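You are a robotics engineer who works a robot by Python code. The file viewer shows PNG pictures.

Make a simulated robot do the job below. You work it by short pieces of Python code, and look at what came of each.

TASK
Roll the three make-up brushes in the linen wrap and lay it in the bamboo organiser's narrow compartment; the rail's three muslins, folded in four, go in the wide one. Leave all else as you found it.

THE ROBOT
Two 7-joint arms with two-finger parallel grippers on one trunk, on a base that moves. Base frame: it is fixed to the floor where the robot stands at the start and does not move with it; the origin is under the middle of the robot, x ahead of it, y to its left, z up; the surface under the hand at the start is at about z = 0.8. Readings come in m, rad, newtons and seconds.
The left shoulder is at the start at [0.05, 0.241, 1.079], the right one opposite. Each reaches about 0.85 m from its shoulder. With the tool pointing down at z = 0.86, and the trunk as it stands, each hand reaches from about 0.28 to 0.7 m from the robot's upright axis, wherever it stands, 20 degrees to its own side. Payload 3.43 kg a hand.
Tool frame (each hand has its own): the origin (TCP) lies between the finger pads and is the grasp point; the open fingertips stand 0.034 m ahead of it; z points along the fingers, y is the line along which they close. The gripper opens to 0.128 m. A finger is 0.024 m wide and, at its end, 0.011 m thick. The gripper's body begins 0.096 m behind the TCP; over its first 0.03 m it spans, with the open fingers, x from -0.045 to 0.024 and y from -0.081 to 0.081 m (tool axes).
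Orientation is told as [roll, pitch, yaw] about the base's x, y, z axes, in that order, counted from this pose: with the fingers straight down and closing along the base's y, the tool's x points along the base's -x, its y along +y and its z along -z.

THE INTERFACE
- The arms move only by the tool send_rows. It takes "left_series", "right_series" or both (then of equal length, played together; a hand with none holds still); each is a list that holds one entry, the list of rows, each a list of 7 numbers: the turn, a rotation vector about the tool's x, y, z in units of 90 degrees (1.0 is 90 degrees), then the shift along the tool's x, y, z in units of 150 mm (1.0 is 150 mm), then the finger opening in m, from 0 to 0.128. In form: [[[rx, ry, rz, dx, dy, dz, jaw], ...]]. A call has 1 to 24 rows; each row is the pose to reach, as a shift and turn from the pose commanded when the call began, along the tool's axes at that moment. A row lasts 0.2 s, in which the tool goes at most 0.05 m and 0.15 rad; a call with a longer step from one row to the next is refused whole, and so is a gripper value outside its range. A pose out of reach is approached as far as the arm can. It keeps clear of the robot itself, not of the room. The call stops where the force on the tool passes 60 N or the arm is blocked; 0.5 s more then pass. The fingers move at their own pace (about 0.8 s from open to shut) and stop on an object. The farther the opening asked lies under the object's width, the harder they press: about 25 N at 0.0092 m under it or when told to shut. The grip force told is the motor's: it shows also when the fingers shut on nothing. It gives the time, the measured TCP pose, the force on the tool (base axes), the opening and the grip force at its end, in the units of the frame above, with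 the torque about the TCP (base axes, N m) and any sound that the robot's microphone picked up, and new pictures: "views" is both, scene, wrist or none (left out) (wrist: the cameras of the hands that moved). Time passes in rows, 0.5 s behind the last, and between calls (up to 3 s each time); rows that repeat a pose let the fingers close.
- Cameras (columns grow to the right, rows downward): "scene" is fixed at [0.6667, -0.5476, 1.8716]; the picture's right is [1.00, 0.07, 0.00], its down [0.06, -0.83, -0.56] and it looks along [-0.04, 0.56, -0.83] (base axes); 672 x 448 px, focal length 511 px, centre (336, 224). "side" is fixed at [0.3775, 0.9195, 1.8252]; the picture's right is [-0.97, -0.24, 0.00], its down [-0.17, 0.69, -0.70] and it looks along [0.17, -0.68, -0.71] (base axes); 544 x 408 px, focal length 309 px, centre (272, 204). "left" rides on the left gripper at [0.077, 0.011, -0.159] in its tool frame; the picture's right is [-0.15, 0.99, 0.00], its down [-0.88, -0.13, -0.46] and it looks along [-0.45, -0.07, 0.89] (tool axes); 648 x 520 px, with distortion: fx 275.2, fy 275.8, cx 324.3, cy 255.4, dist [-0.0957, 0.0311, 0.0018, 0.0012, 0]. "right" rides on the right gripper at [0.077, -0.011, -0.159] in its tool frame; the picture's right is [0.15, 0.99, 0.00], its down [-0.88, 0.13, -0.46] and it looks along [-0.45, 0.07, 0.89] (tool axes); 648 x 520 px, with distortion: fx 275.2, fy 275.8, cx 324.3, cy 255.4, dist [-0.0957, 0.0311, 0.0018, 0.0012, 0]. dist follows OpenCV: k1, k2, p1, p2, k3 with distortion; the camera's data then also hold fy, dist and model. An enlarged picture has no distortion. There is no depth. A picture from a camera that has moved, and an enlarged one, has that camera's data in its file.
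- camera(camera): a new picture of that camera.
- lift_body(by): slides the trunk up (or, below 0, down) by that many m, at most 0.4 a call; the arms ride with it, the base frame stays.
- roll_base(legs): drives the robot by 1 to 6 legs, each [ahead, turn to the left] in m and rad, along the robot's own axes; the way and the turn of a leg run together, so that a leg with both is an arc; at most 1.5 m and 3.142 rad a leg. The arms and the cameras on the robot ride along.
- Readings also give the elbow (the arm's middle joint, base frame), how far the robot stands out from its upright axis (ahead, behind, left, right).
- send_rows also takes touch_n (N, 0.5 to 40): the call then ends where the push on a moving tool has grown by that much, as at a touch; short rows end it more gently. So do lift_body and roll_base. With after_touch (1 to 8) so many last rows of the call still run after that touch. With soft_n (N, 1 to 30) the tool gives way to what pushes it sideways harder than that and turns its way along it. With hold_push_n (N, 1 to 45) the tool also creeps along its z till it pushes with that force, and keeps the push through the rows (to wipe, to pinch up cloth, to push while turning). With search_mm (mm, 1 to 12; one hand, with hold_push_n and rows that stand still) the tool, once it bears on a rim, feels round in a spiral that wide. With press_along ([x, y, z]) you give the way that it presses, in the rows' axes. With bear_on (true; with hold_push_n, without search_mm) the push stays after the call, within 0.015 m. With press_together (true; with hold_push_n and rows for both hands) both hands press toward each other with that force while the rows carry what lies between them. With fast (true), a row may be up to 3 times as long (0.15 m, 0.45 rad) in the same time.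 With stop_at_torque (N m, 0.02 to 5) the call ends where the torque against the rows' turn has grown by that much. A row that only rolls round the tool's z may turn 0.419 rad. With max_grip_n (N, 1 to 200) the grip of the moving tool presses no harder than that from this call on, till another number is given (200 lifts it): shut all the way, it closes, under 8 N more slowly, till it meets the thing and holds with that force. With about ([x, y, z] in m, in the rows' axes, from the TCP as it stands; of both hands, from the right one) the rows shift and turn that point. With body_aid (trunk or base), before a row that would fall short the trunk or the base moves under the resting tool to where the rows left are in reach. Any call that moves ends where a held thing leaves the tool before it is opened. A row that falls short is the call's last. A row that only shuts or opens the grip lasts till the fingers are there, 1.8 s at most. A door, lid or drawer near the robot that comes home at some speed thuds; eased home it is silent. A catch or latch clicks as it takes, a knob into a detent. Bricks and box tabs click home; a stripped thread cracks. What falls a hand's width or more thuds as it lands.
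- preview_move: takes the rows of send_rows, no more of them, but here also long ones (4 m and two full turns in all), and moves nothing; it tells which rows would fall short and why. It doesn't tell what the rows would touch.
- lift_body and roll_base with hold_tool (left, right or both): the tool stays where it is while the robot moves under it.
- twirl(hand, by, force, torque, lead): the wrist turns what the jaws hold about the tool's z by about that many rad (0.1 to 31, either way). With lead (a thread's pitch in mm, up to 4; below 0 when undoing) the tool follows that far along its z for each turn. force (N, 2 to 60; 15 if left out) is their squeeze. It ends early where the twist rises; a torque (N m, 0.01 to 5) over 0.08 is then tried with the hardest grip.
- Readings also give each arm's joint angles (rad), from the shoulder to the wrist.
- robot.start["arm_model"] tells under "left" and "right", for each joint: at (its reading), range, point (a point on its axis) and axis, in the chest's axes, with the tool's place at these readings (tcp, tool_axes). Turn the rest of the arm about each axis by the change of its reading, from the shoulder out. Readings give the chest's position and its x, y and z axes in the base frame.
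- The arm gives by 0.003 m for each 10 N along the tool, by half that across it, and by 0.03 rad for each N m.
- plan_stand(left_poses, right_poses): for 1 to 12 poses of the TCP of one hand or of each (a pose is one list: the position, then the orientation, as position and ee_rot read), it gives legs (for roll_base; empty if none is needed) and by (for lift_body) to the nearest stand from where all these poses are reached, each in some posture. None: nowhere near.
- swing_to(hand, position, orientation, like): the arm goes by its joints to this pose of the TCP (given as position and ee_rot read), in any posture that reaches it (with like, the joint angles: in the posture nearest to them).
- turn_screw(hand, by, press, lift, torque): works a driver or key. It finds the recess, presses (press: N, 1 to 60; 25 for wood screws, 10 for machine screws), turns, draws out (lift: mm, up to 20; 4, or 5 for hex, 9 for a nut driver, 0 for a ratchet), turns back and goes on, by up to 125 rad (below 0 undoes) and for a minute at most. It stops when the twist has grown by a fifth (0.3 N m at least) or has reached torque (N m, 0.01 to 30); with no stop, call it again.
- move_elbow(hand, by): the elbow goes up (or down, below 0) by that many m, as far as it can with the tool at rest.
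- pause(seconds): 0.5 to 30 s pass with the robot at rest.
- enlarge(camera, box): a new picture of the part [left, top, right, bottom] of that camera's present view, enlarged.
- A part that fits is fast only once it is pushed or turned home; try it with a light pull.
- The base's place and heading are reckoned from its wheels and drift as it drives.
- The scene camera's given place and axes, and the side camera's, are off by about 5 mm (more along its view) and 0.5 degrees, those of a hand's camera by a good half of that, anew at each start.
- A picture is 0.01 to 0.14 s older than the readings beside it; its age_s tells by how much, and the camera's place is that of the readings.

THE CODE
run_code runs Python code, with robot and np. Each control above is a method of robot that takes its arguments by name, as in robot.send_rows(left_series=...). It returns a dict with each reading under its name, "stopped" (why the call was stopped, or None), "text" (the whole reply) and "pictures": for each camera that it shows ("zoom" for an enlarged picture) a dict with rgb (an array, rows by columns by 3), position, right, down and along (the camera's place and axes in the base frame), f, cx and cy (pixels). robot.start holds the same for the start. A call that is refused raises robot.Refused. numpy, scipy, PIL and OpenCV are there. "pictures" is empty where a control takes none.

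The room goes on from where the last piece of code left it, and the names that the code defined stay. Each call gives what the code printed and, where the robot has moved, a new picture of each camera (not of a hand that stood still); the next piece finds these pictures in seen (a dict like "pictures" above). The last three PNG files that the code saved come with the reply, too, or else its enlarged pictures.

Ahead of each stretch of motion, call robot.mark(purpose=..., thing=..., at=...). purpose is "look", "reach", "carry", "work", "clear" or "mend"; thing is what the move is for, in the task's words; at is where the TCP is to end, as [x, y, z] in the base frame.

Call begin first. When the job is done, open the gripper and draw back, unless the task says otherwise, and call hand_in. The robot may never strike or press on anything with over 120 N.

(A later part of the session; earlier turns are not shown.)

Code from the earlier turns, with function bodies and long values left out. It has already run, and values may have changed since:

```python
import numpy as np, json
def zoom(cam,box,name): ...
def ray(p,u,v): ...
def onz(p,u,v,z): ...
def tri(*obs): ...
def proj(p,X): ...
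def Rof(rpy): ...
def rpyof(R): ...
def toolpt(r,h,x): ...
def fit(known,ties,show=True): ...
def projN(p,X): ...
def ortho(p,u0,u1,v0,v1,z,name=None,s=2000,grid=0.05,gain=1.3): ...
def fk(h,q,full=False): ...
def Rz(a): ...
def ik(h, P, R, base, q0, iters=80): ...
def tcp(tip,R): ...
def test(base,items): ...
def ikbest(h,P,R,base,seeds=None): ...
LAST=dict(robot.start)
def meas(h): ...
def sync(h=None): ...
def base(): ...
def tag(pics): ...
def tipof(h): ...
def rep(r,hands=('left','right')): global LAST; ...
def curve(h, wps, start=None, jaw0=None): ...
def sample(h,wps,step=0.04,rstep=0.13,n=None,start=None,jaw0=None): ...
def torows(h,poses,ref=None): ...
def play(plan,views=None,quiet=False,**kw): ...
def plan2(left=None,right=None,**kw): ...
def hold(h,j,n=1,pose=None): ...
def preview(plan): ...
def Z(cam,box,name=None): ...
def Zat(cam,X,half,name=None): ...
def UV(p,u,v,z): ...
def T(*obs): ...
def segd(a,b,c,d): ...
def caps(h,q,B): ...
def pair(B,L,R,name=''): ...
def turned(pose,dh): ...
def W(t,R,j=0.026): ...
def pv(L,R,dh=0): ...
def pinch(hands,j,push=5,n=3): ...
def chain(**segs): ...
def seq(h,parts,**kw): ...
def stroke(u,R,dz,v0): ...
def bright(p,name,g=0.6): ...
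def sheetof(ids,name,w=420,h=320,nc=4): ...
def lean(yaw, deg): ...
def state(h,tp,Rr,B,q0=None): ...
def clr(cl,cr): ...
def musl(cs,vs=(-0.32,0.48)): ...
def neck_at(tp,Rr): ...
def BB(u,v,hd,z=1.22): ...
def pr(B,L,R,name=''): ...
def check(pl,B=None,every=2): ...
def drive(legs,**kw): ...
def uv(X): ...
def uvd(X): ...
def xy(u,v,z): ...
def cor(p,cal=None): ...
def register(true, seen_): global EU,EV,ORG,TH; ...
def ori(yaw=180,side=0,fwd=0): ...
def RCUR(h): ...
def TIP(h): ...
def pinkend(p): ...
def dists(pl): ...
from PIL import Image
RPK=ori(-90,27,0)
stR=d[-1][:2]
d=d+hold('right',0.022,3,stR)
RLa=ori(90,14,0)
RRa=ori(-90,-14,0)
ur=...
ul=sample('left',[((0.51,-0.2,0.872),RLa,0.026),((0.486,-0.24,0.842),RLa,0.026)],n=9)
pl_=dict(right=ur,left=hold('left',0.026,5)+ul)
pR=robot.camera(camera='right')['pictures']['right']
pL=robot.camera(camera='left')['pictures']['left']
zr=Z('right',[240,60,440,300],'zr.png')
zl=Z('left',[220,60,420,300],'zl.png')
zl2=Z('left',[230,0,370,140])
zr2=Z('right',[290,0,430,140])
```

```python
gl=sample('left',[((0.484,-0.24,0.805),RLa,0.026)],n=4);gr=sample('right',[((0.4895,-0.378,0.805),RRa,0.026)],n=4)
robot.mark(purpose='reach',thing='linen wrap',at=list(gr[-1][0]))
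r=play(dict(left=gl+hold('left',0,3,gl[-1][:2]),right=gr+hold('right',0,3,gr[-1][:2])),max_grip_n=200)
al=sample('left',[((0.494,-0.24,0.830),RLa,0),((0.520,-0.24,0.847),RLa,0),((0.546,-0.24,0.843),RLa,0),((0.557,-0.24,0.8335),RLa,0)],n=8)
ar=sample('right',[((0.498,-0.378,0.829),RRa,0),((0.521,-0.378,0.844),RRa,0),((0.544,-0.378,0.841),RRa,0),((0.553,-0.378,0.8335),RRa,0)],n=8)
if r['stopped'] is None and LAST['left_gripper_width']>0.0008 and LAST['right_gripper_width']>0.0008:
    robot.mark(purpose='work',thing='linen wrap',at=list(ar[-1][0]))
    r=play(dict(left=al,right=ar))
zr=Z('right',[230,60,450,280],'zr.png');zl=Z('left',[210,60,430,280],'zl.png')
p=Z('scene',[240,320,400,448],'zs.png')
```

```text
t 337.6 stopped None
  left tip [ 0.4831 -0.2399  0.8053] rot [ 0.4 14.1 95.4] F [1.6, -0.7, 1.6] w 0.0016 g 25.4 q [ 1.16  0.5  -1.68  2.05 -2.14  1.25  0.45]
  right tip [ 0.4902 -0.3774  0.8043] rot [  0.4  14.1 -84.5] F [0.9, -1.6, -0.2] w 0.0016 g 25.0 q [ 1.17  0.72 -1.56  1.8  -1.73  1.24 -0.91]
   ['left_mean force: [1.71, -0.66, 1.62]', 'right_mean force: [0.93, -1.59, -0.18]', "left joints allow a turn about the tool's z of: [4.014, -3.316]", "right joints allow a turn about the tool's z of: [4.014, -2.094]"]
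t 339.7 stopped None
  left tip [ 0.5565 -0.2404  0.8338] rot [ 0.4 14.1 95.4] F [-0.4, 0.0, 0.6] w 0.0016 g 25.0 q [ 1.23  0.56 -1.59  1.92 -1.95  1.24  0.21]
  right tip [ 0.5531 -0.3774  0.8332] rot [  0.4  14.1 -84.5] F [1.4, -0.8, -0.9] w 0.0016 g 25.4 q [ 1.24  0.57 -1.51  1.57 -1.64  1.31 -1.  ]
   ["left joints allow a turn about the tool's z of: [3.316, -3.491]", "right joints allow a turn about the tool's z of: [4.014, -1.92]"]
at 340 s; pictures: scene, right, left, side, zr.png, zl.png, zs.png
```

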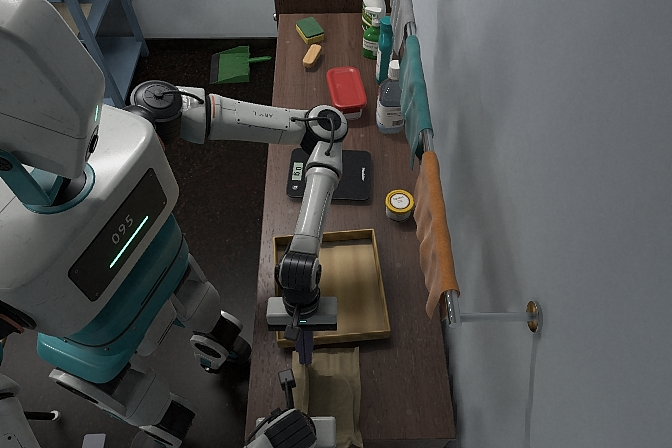

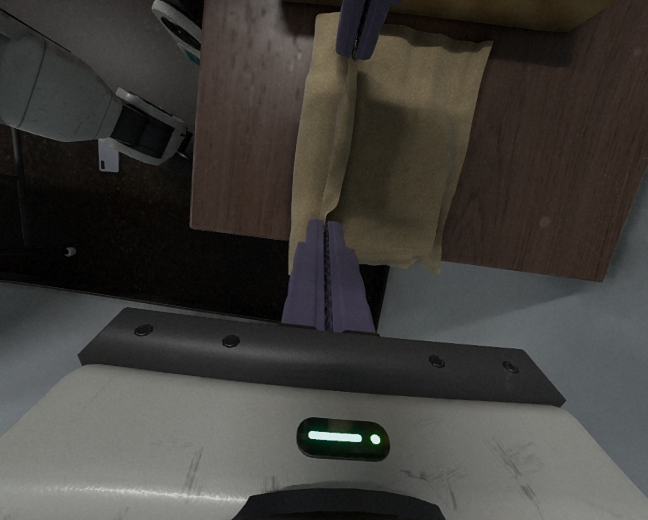

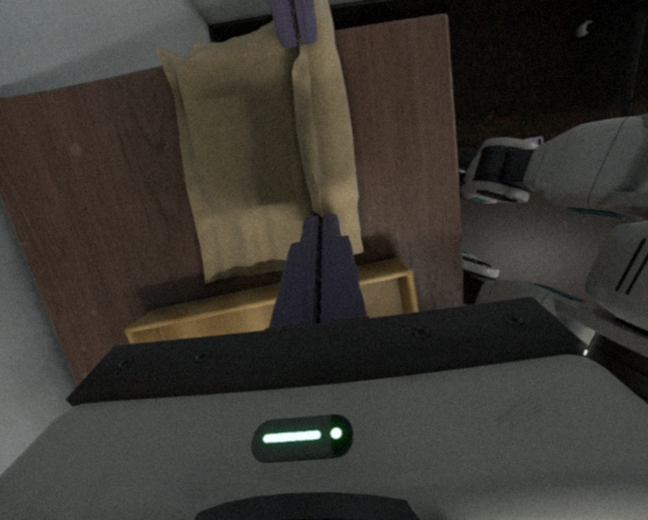

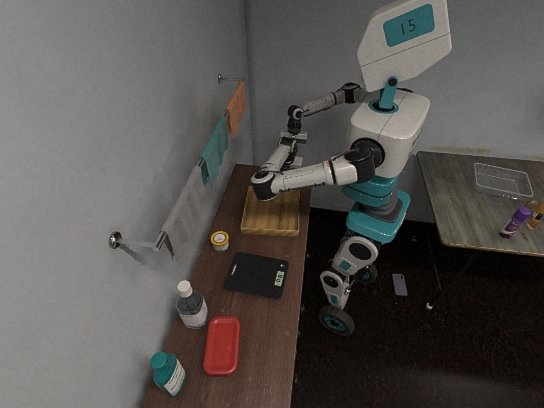

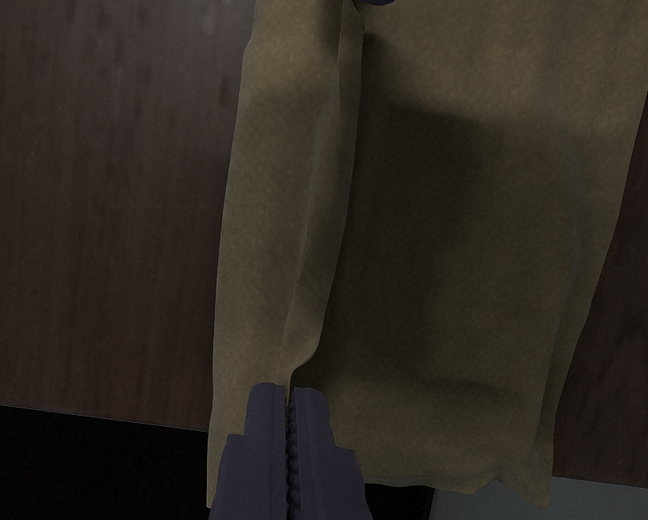

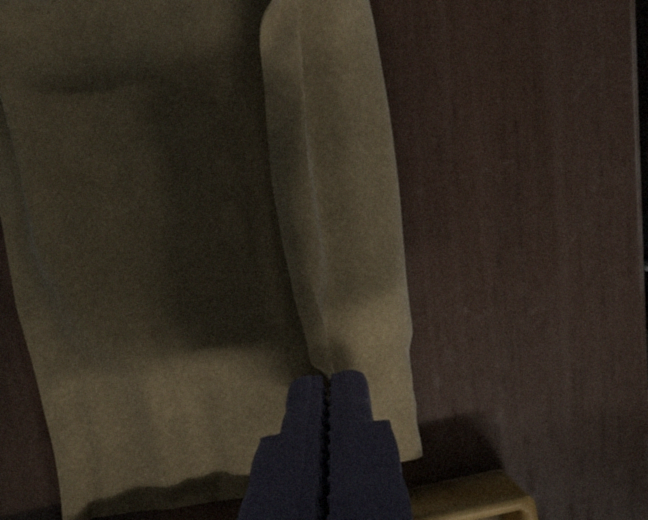

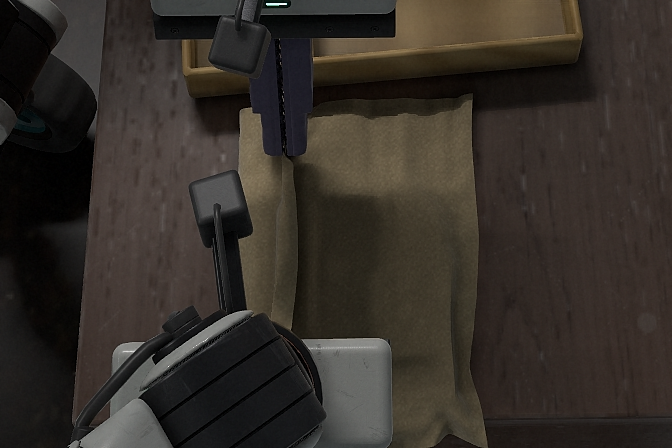

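```python
wl=hold('left',0.013,2)+seq('left',[([((0.576,-0.24,0.8325),RLa,0.013),((0.579,-0.24,0.816),RLa,0.013)],5),([((0.61,-0.24,0.826),RLa,0.018),((0.657,-0.24,0.83),RLa,0.021)],5)])
wr=hold('right',0.013,2)+seq('right',[([((0.572,-0.378,0.8325),RRa,0.013),((0.575,-0.378,0.816),RRa,0.013)],5),([((0.61,-0.377,0.826),RRa,0.018),((0.652,-0.376,0.83),RRa,0.021)],5)])
wl=[(P,R,max(j,0.013)) for P,R,j in wl];wr=[(P,R,max(j,0.013)) for P,R,j in wr]
pl_=dict(left=wl,right=wr);check(pl_,every=1)
```

```text
N 12 clr 0.026 musl 0.051 0.110 err 0.000 0.000 margin 0.60 0.65 {'left': [1.29, 0.55, -1.59, 1.58, -1.78, 1.17, -0.12], 'right': [1.34, 0.25, -1.58, 0.99, -1.49, 1.31, -1.26]}
at 340 s; pictures: none, as the robot has not moved
```

```python
robot.mark(purpose='work',thing='linen wrap',at=list(wr[-1][0]))
r=play(pl_)
pR=robot.camera(camera='right')['pictures']['right'];pR['cam']='right'
pL=robot.camera(camera='left')['pictures']['left'];pL['cam']='left'
a=ortho(pL,0.50,0.70,-0.43,-0.19,0.802,s=2700,grid=0.02,gain=1.8)
b=ortho(pR,0.50,0.70,-0.43,-0.19,0.802,s=2700,grid=0.02,gain=1.8)
Image.fromarray(np.hstack([a,b])).save('a.png')
zr=Z('right',[130,20,430,300]);zl=Z('left',[230,20,530,300])
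Image.fromarray(np.hstack([np.clip(zl['rgb']*1.7,0,255).astype(np.uint8),np.clip(zr['rgb']*1.7,0,255).astype(np.uint8)])).save('b.png')
p=Z('scene',[240,320,400,448],'zs.png')
```

```text
t 343.0 stopped None
  left tip [ 0.6561 -0.2405  0.8299] rot [ 0.5 14.1 95.3] F [0.1, -0.9, 0.5] w 0.0206 g 0.0 q [ 1.25  0.55 -1.54  1.58 -1.8   1.2  -0.14]
  right tip [ 0.6525 -0.376   0.8303] rot [  0.   14.3 -84.5] F [1.9, -0.7, -0.7] w 0.0206 g 0.0 q [ 1.28  0.24 -1.48  0.98 -1.58  1.36 -1.27]
   ["left joints allow a turn about the tool's z of: [2.793, -3.142]", "right joints allow a turn about the tool's z of: [4.189, -1.745]"]
at 343 s; pictures: scene, right, left, side, a.png, b.png, zs.png
```

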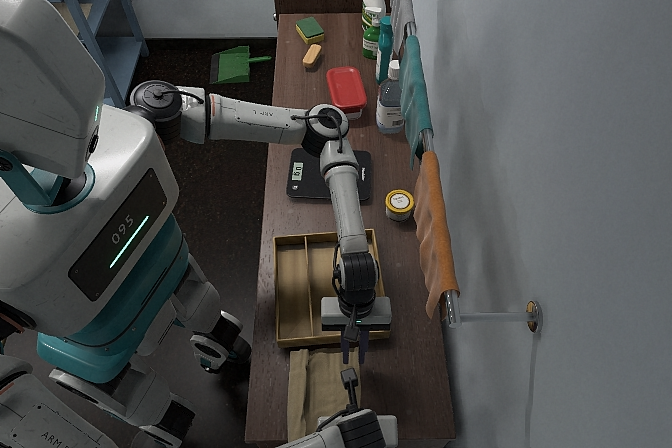

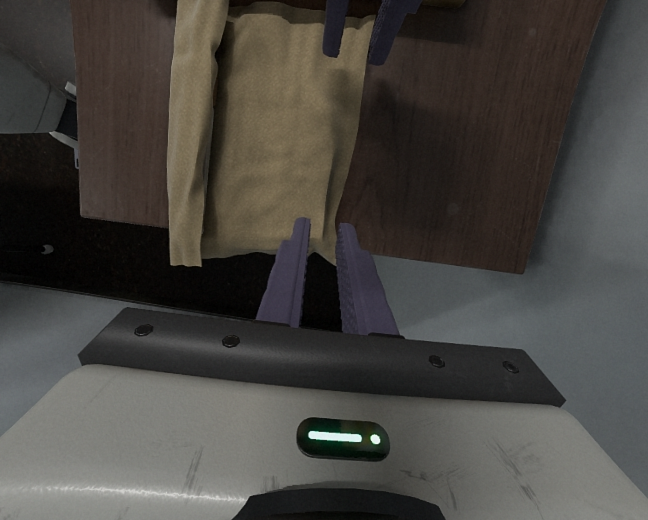

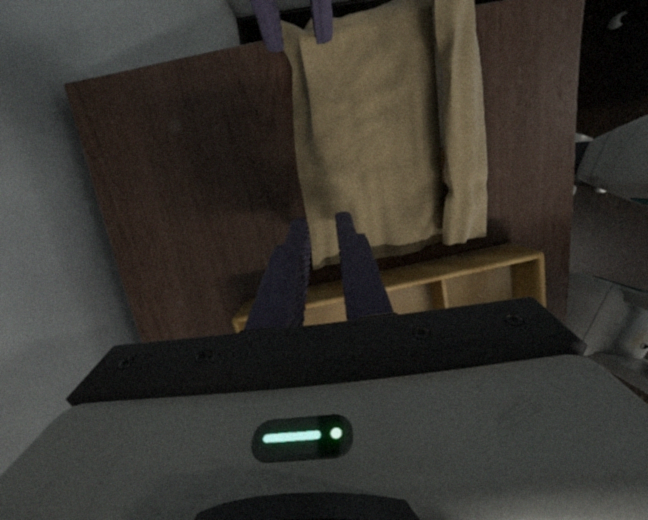

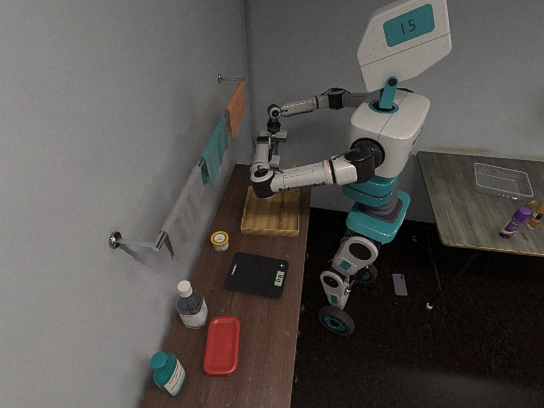

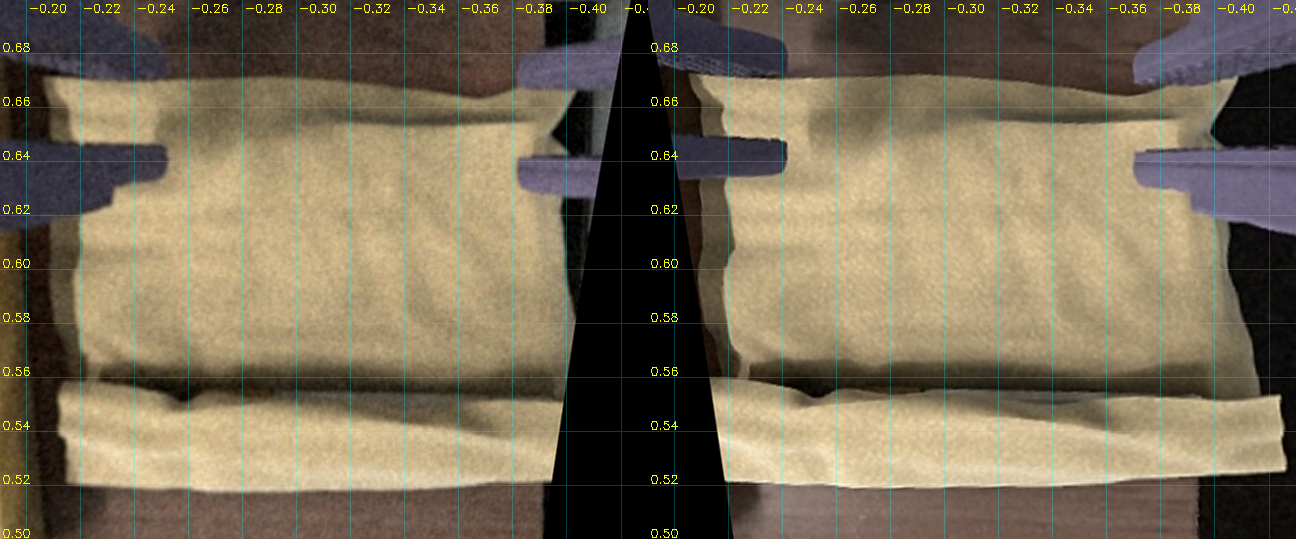

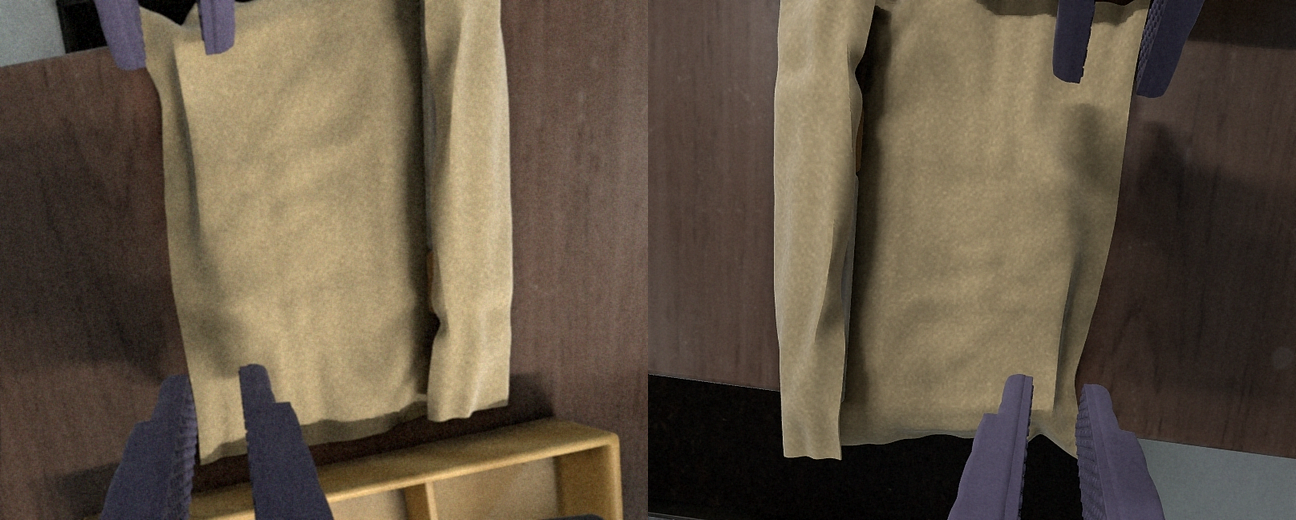

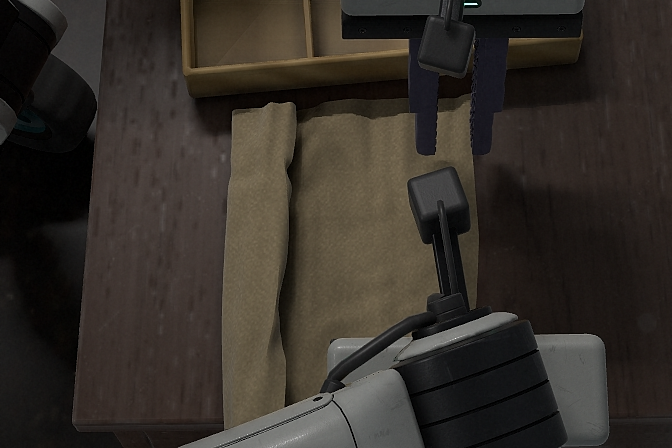

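```python
gl=sample('left',[((0.6565,-0.24,0.8075),RLa,0.021)],n=3);gr=sample('right',[((0.6515,-0.376,0.8075),RRa,0.021)],n=3)
robot.mark(purpose='reach',thing='linen wrap',at=list(gr[-1][0]))
r=play(dict(left=gl,right=gr),quiet=True)
r=pinch(['left','right'],0.021)
pR=robot.camera(camera='right')['pictures']['right'];pR['cam']='right'
pL=robot.camera(camera='left')['pictures']['left'];pL['cam']='left'
a=ortho(pL,0.50,0.70,-0.43,-0.19,0.802,s=2700,grid=0.02,gain=1.8)
b=ortho(pR,0.50,0.70,-0.43,-0.19,0.802,s=2700,grid=0.02,gain=1.8)
Image.fromarray(np.hstack([a,b])).save('a.png')
p=Z('scene',[240,320,400,448],'zs.png')
```

```text
t 344.0 stopped None
   ["left joints allow a turn about the tool's z of: [2.793, -3.665]", "right joints allow a turn about the tool's z of: [4.189, -1.571]"]
t 349.9 stopped None
  left tip [ 0.6551 -0.2422  0.8046] rot [ 0.3 14.3 95.2] F [0.4, -1.1, 4.5] w 0.0025 g 2.9 q [ 1.21  0.53 -1.56  1.54 -1.83  1.15 -0.15]
  right tip [ 0.6524 -0.3735  0.8031] rot [  0.6  14.1 -84.4] F [1.1, -1.2, 4.5] w 0.0036 g 5.4 q [ 1.24  0.22 -1.49  0.94 -1.6   1.31 -1.29]
   ['left_mean force: [0.12, -1.31, 4.82]', 'right_mean force: [0.1, -1.38, 4.22]', "left joints allow a turn about the tool's z of: [2.793, -3.665]", "right joints allow a turn about the tool's z of: [4.189, -1.571]"]
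  resync left [-0.001  -0.0021 -0.003 ]
  resync right [ 0.0003  0.0025 -0.0044]
at 350 s; pictures: scene, right, left, side, a.png, zs.png
```

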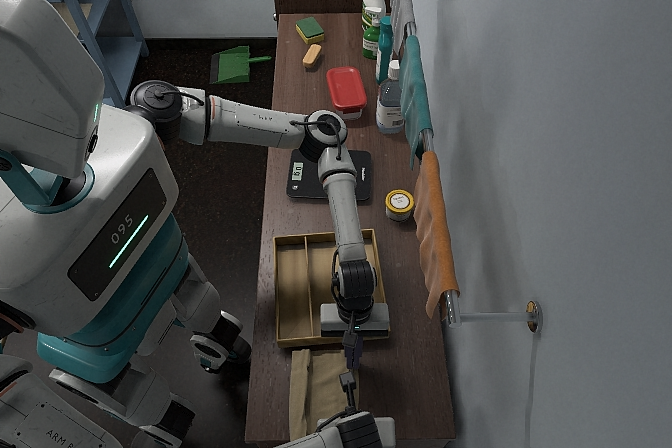

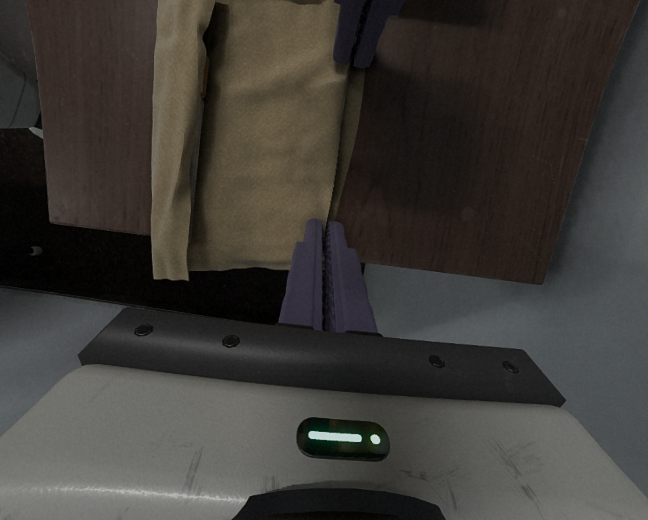

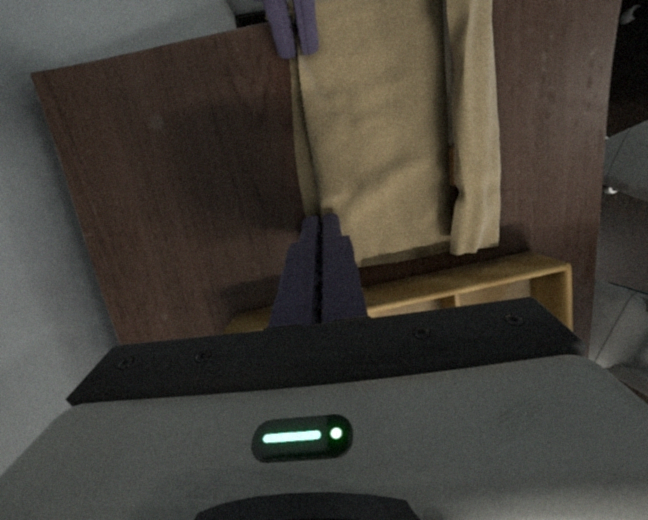

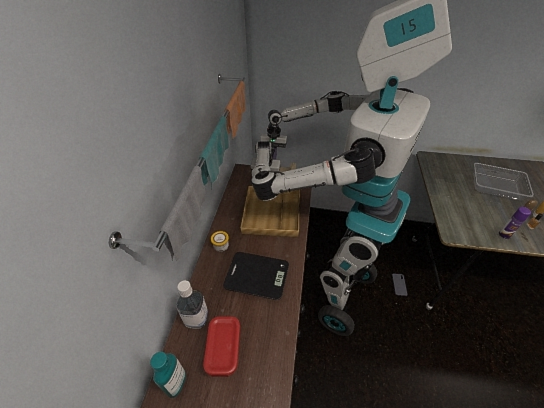

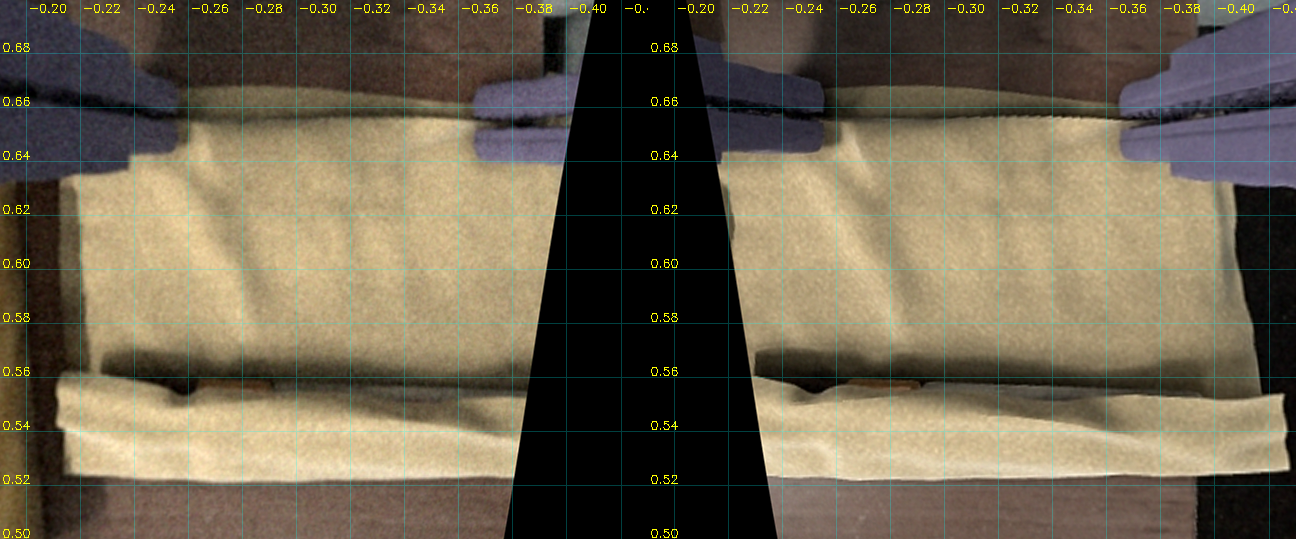

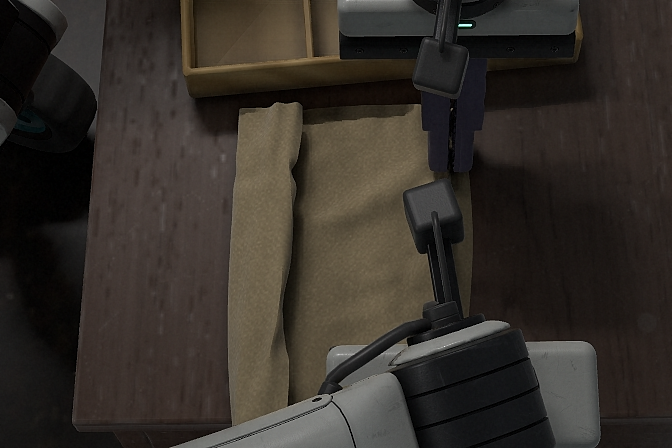

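```python
def arcB(v,R,du): return [((0.645+du,v,0.828),R,0),((0.615+du,v,0.872),R,0),((0.565,v,0.889+du),R,0),((0.521-du,v,0.874),R,0),((0.502-du,v,0.84),R,0),((0.510-du/2,v,0.809),R,0)]
al=sample('left',arcB(-0.241,RLa,0.002),n=15);ar=sample('right',arcB(-0.375,RRa,0.0),n=15)
pl_=dict(left=al,right=ar);check(pl_);print(dists(pl_))
robot.mark(purpose='work',thing='linen wrap',at=list(ar[-1][0]))
r=play(pl_)
pR=robot.camera(camera='right')['pictures']['right'];pR['cam']='right'
pL=robot.camera(camera='left')['pictures']['left'];pL['cam']='left'
zr=Z('right',[230,0,480,300]);zl=Z('left',[170,0,420,300])
Image.fromarray(np.hstack([np.clip(zl['rgb']*1.7,0,255).astype(np.uint8),np.clip(zr['rgb']*1.7,0,255).astype(np.uint8)])).save('b.png')
p=Z('scene',[240,320,400,448],'zs.png')
```

```text
N 15 clr 0.023 musl 0.058 0.112 err 0.000 0.000 margin 0.45 0.64 {'left': [1.22, 0.51, -1.7, 2.0, -2.07, 1.2, 0.39], 'right': [1.22, 0.66, -1.58, 1.72, -1.69, 1.24, -0.93]}
[0.132, 0.134, 0.134, 0.134, 0.134, 0.134, 0.134, 0.134, 0.134, 0.134, 0.134, 0.134, 0.134, 0.134, 0.134]
t 353.8 stopped None
  left tip [ 0.5098 -0.2403  0.8088] rot [ 0.2 13.9 95.7] F [0.2, -1.1, 0.3] w 0.0022 g 2.9 q [ 1.18  0.52 -1.66  2.   -2.09  1.24  0.37]
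  right tip [ 0.5101 -0.3755  0.8086] rot [ -0.4  14.1 -84.6] F [-0.5, -0.3, -0.7] w 0.0018 g 24.9 q [ 1.18  0.65 -1.53  1.71 -1.7   1.28 -0.94]
   ["left joints allow a turn about the tool's z of: [3.84, -3.316]", "right joints allow a turn about the tool's z of: [4.014, -1.92]"]
at 354 s; pictures: scene, right, left, side, b.png, zs.png
```

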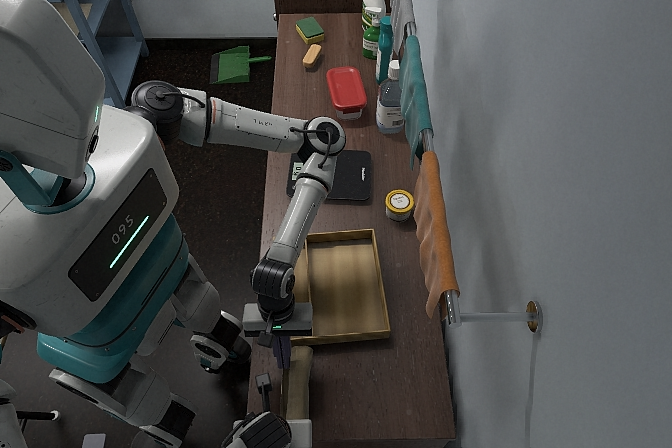

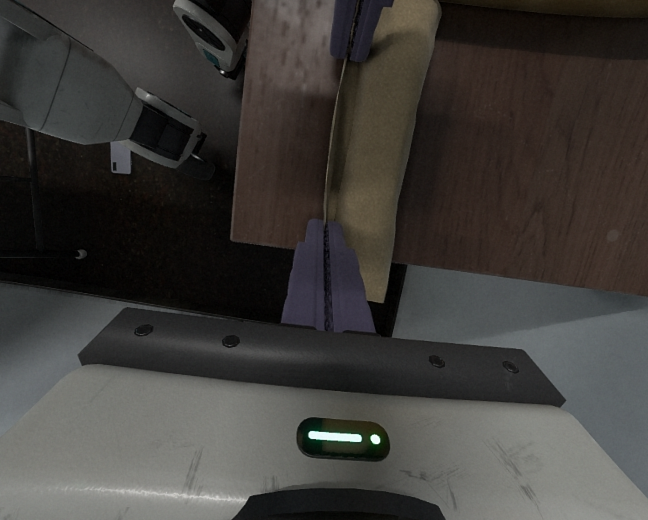

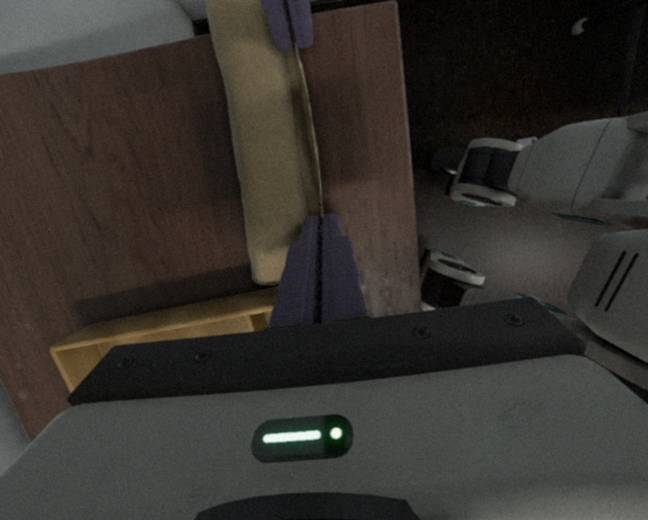

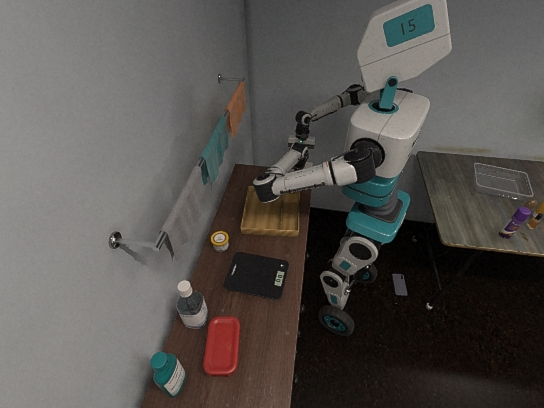

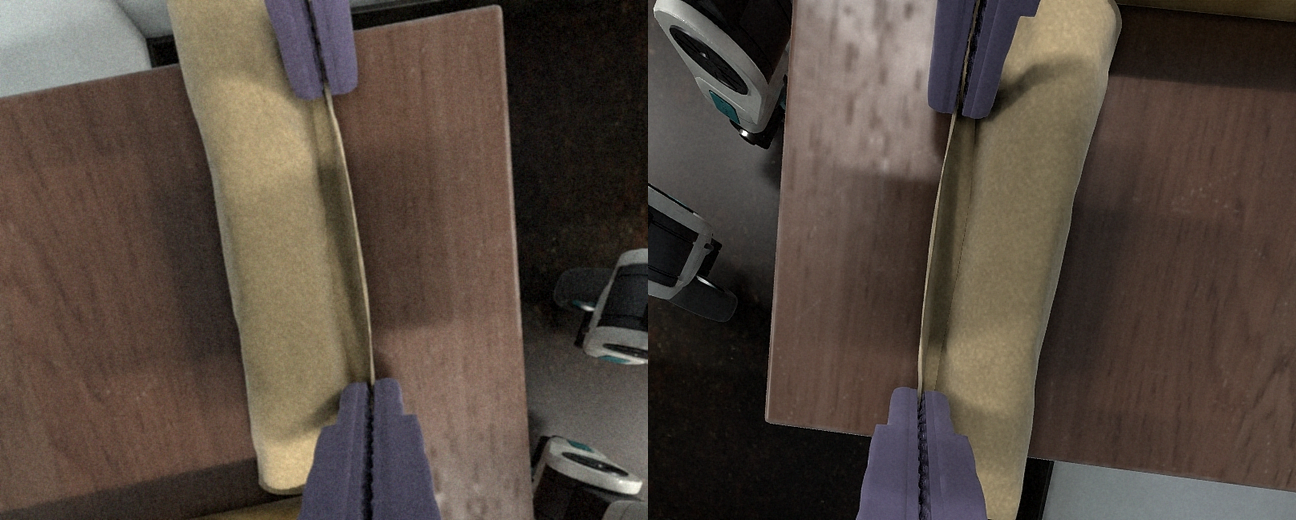

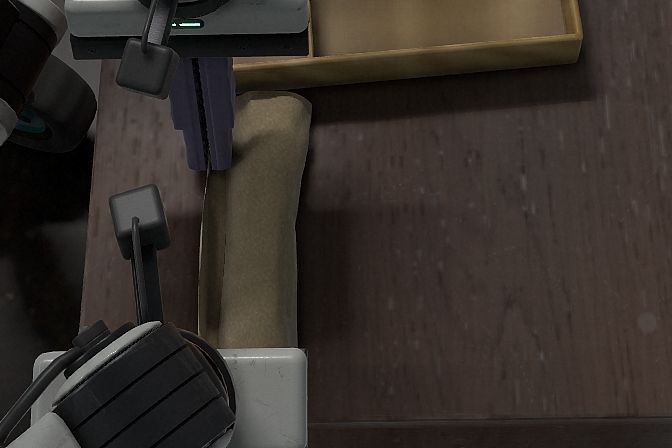

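```python
def relB(v,R): return [W((0.506,v,0.8085),R,0.013),W((0.504,v,0.8085),R,0.013),W((0.496,v,0.8085),R,0.013),W((0.483,v,0.8085),R,0.013),W((0.470,v,0.811),R,0.013)]
wl=relB(-0.241,RLa);wr=relB(-0.375,RRa)
R9n=ori(-90)
wl+=sample('left',[((0.468,-0.238,0.845),RLa,0.013),((0.50,-0.17,0.88),RLa,0.02),((0.56,0.03,0.90),ori(90,10,0),0.026)],start=wl[-1][:2],jaw0=0.013,n=11)
wr+=sample('right',[((0.468,-0.375,0.84),RRa,0.02),((0.50,-0.36,0.865),ori(-90,-8,0),0.04),((0.542,-0.31,0.852),R9n,0.05)],start=wr[-1][:2],jaw0=0.013,n=11)
pl_=dict(left=wl,right=wr);check(pl_,every=1)
robot.mark(purpose='work',thing='linen wrap',at=list(wr[-1][0]))
r=play(pl_)
pR=robot.camera(camera='right')['pictures']['right'];pR['cam']='right'
a=ortho(pR,0.46,0.60,-0.43,-0.19,0.815,'a.png',s=4000,grid=0.02,gain=1.6)
zr=Z('right',[200,40,460,320],'b.png')
p=Z('scene',[240,320,400,448],'zs.png')
```

```text
N 16 clr 0.024 musl 0.073 0.145 err 0.000 0.000 margin 0.11 0.57 {'left': [0.93, 1.51, -1.14, 2.39, -1.7, 1.29, -0.3], 'right': [1.48, 0.3, -1.77, 1.67, -1.68, 1.35, -0.58]}
t 357.6 stopped None
  left tip [0.56   0.0309 0.9007] rot [ 0.  10.  95.4] F [0.8, -1.1, 0.5] w 0.0262 g 0.1 q [ 1.27  1.52 -1.49  2.39 -1.69  1.26 -0.3 ]
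  right tip [ 0.5423 -0.3112  0.8518] rot [ -0.4  -0.3 -84.9] F [1.3, -0.1, -0.7] w 0.0488 g 0.0 q [ 1.32  0.31 -1.58  1.66 -1.82  1.52 -0.61]
   ["left joints allow a turn about the tool's z of: [2.618, -3.142]", "right joints allow a turn about the tool's z of: [3.84, -2.269]"]
at 358 s; pictures: scene, right, left, side, a.png, b.png, zs.png
```

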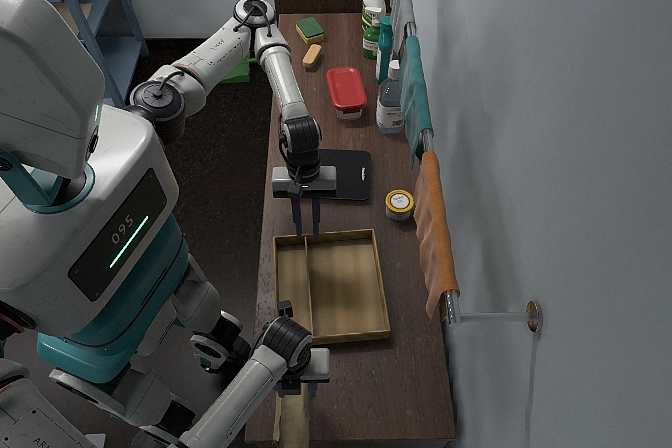

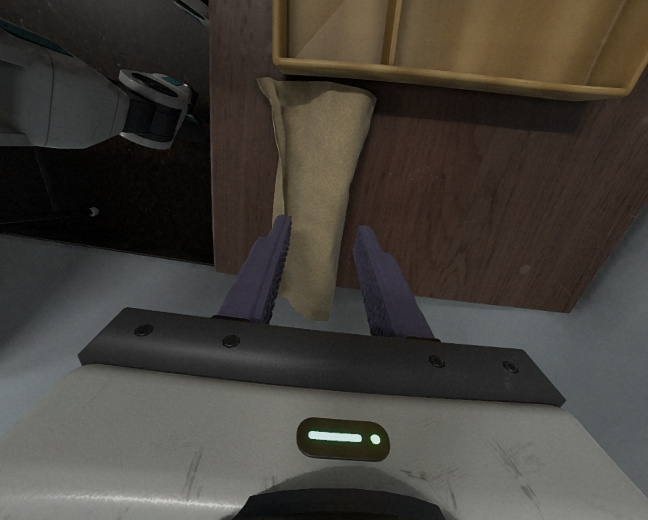

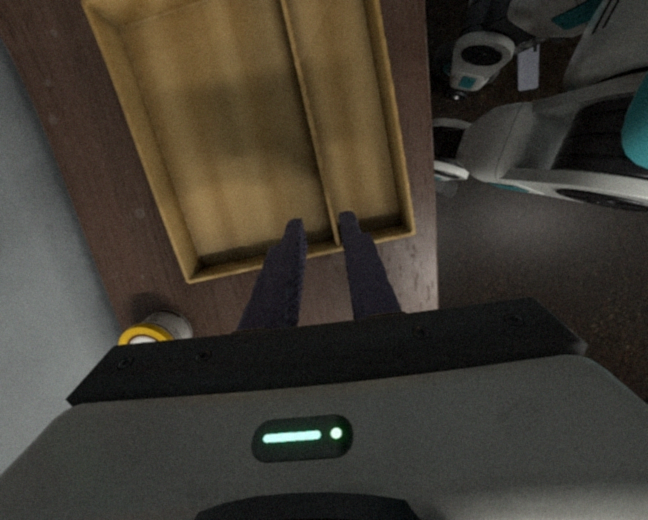

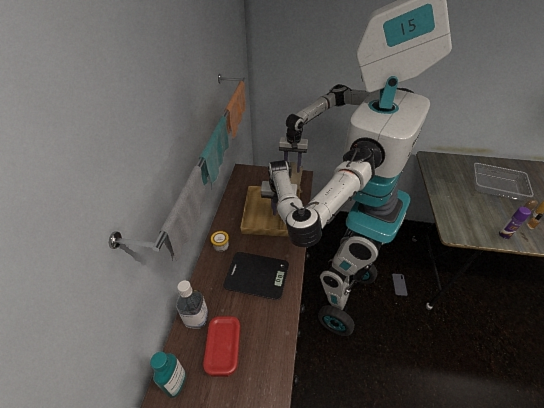

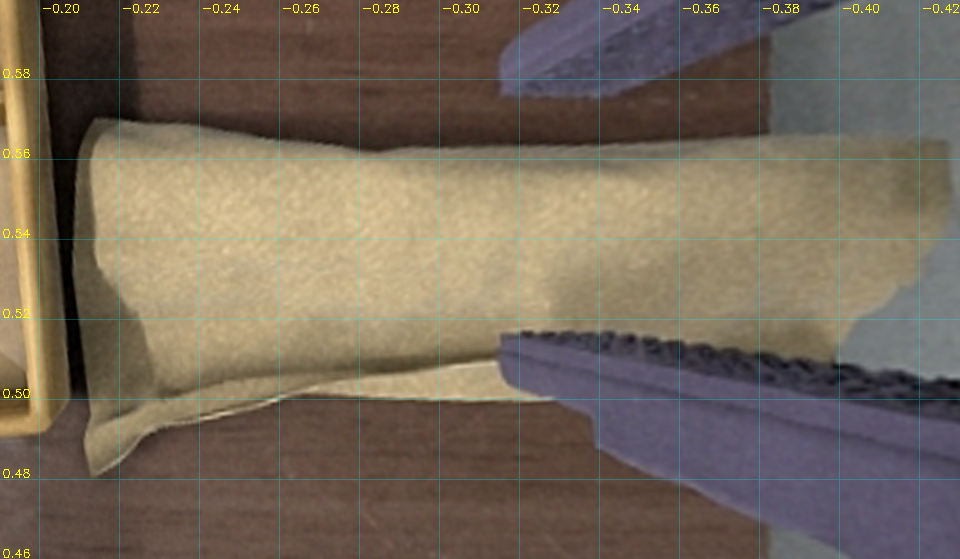

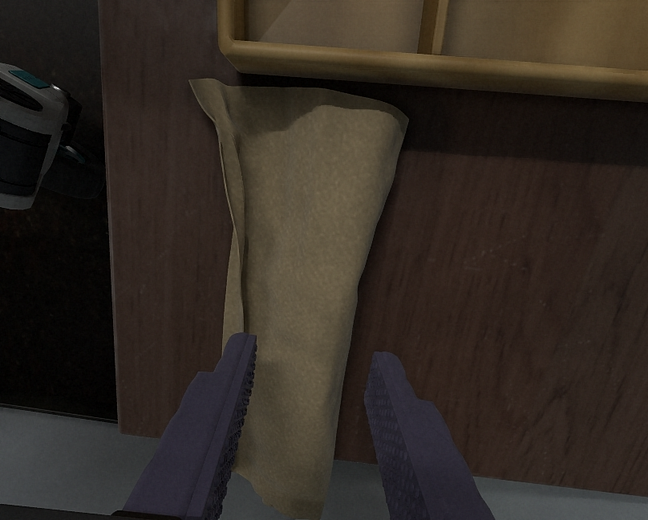

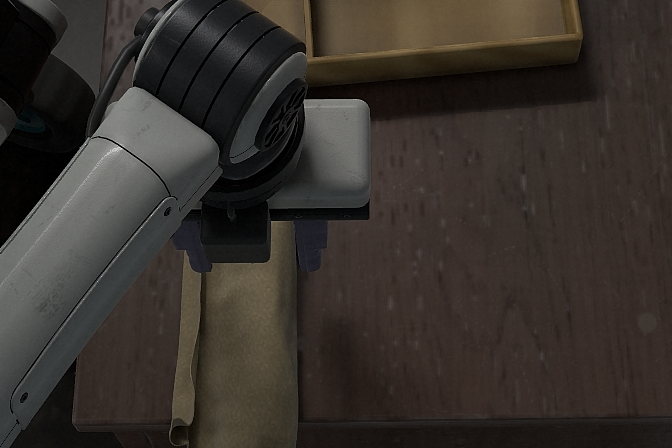

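```python
v0=-0.310
dn=sample('right',[((0.5435,v0,0.835),R9n,0.044),((0.5435,v0,0.8035),R9n,0.044)],n=5)
robot.mark(purpose='reach',thing='linen wrap with the brushes',at=list(dn[-1][0]))
r=play(dict(right=dn+hold('right',0.0,6,dn[-1][:2])),max_grip_n=5)
w=LAST['right_gripper_width']
if r['stopped'] is None and 0.023<w<0.038:
    sw=sample('right',[((0.548,v0,0.825),R9n,0),((0.575,v0,0.848),ori(-90,0,8),0),((0.597,v0,0.846),ori(-90,0,14),0)],n=6)
    sw+=sample('right',[((0.582,v0,0.829),ori(-90,0,10),0),((0.556,v0-0.001,0.811),ori(-90,0,2),0),((0.532,v0-0.002,0.8055),R9n,0)],start=sw[-1][:2],jaw0=0,n=7)
    sw+=hold('right',0.046,3,sw[-1][:2])
    robot.mark(purpose='work',thing='linen wrap with the brushes',at=list(sw[-1][0]))
    r=play(dict(right=sw))
pR=robot.camera(camera='right')['pictures']['right'];pR['cam']='right'
a=ortho(pR,0.46,0.62,-0.43,-0.19,0.815,'a.png',s=4000,grid=0.02,gain=1.6)
zr=Z('right',[200,20,460,300],'b.png')
p=Z('scene',[240,330,380,448],'zs.png')
```

```text
t 361.6 stopped None
  right tip [ 0.5427 -0.3104  0.8033] rot [ -0.4  -0.3 -84.8] F [0.8, -1.3, 0.0] w 0.0265 g 6.8 q [ 1.25  0.29 -1.63  1.59 -1.88  1.44 -0.64]
   ['left_mean force: [0.82, -1.15, 0.62]', 'right_mean force: [1.01, -1.29, 0.08]', "right joints allow a turn about the tool's z of: [4.189, -2.269]"]
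t 365.3 stopped None
  right tip [ 0.5317 -0.3122  0.805 ] rot [ -0.4   0.1 -84.6] F [0.6, -0.1, -1.1] w 0.0456 g 0.1 q [ 1.24  0.33 -1.63  1.65 -1.89  1.44 -0.62]
   ['left_mean force: [0.86, -1.01, 0.88]', 'right_mean force: [0.68, -0.15, -1.2]', "right joints allow a turn about the tool's z of: [4.014, -2.443]"]
at 366 s; pictures: scene, right, side, a.png, b.png, zs.png
```

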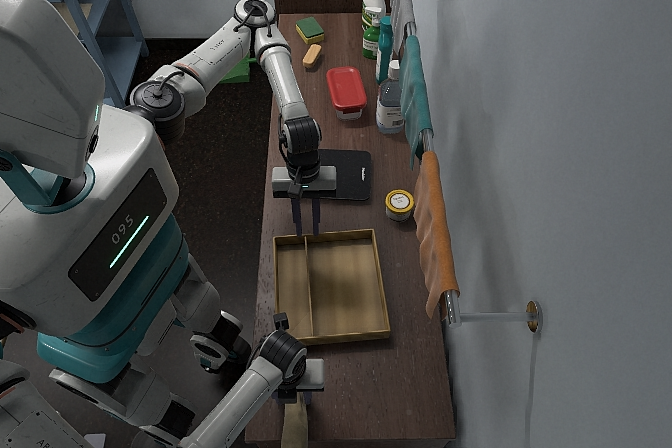

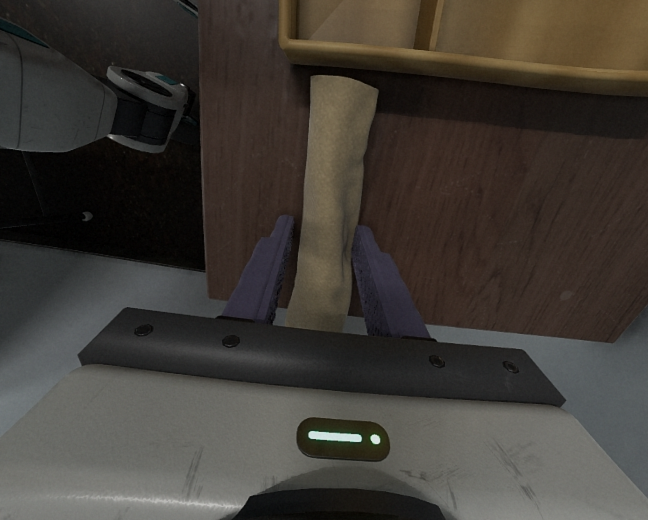

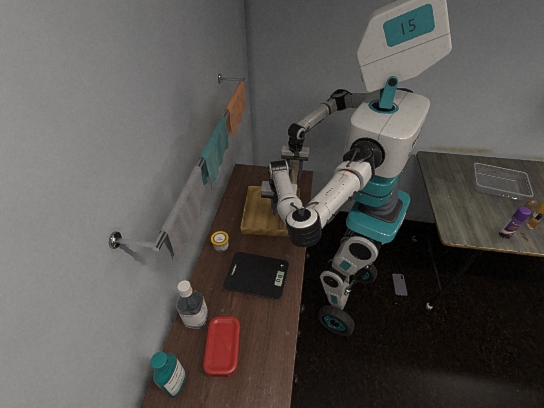

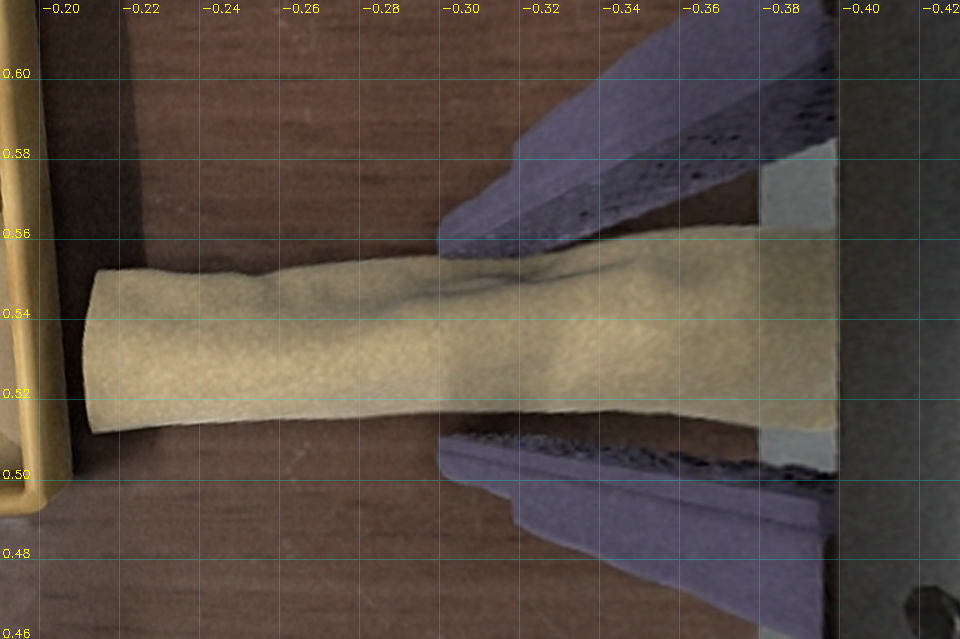

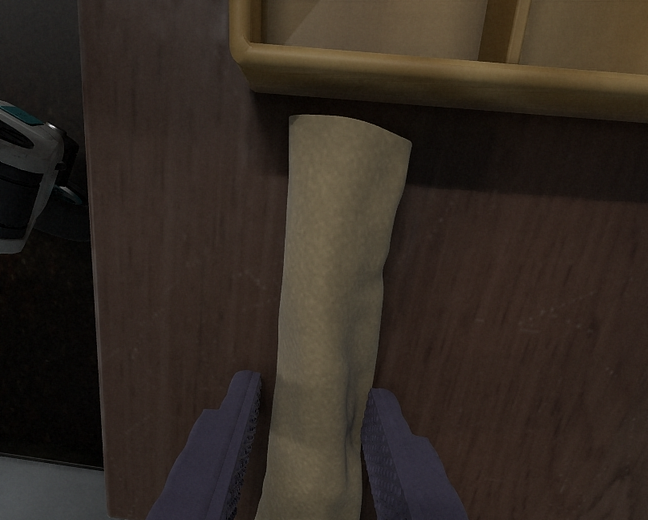

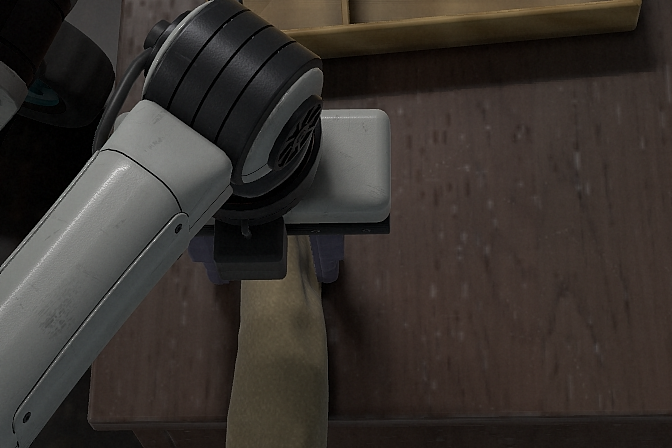

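```python
pL=robot.camera(camera='left')['pictures']['left'];pL['cam']='left'
a=ortho(pL,0.46,0.60,-0.22,0.08,0.838,s=4000,grid=0.02,gain=1.6)
zs=Z('scene',[260,220,400,360])
b=ortho(zs,0.46,0.60,-0.22,0.08,0.838,s=4000,grid=0.02,gain=1.6)
Image.fromarray(np.vstack([a,b])).save('a.png')
ortho(pR,0.46,0.60,-0.26,-0.14,0.838,'b.png',s=4000,grid=0.02,gain=1.6);
```

```text
at 366 s; pictures: a.png, b.png
```

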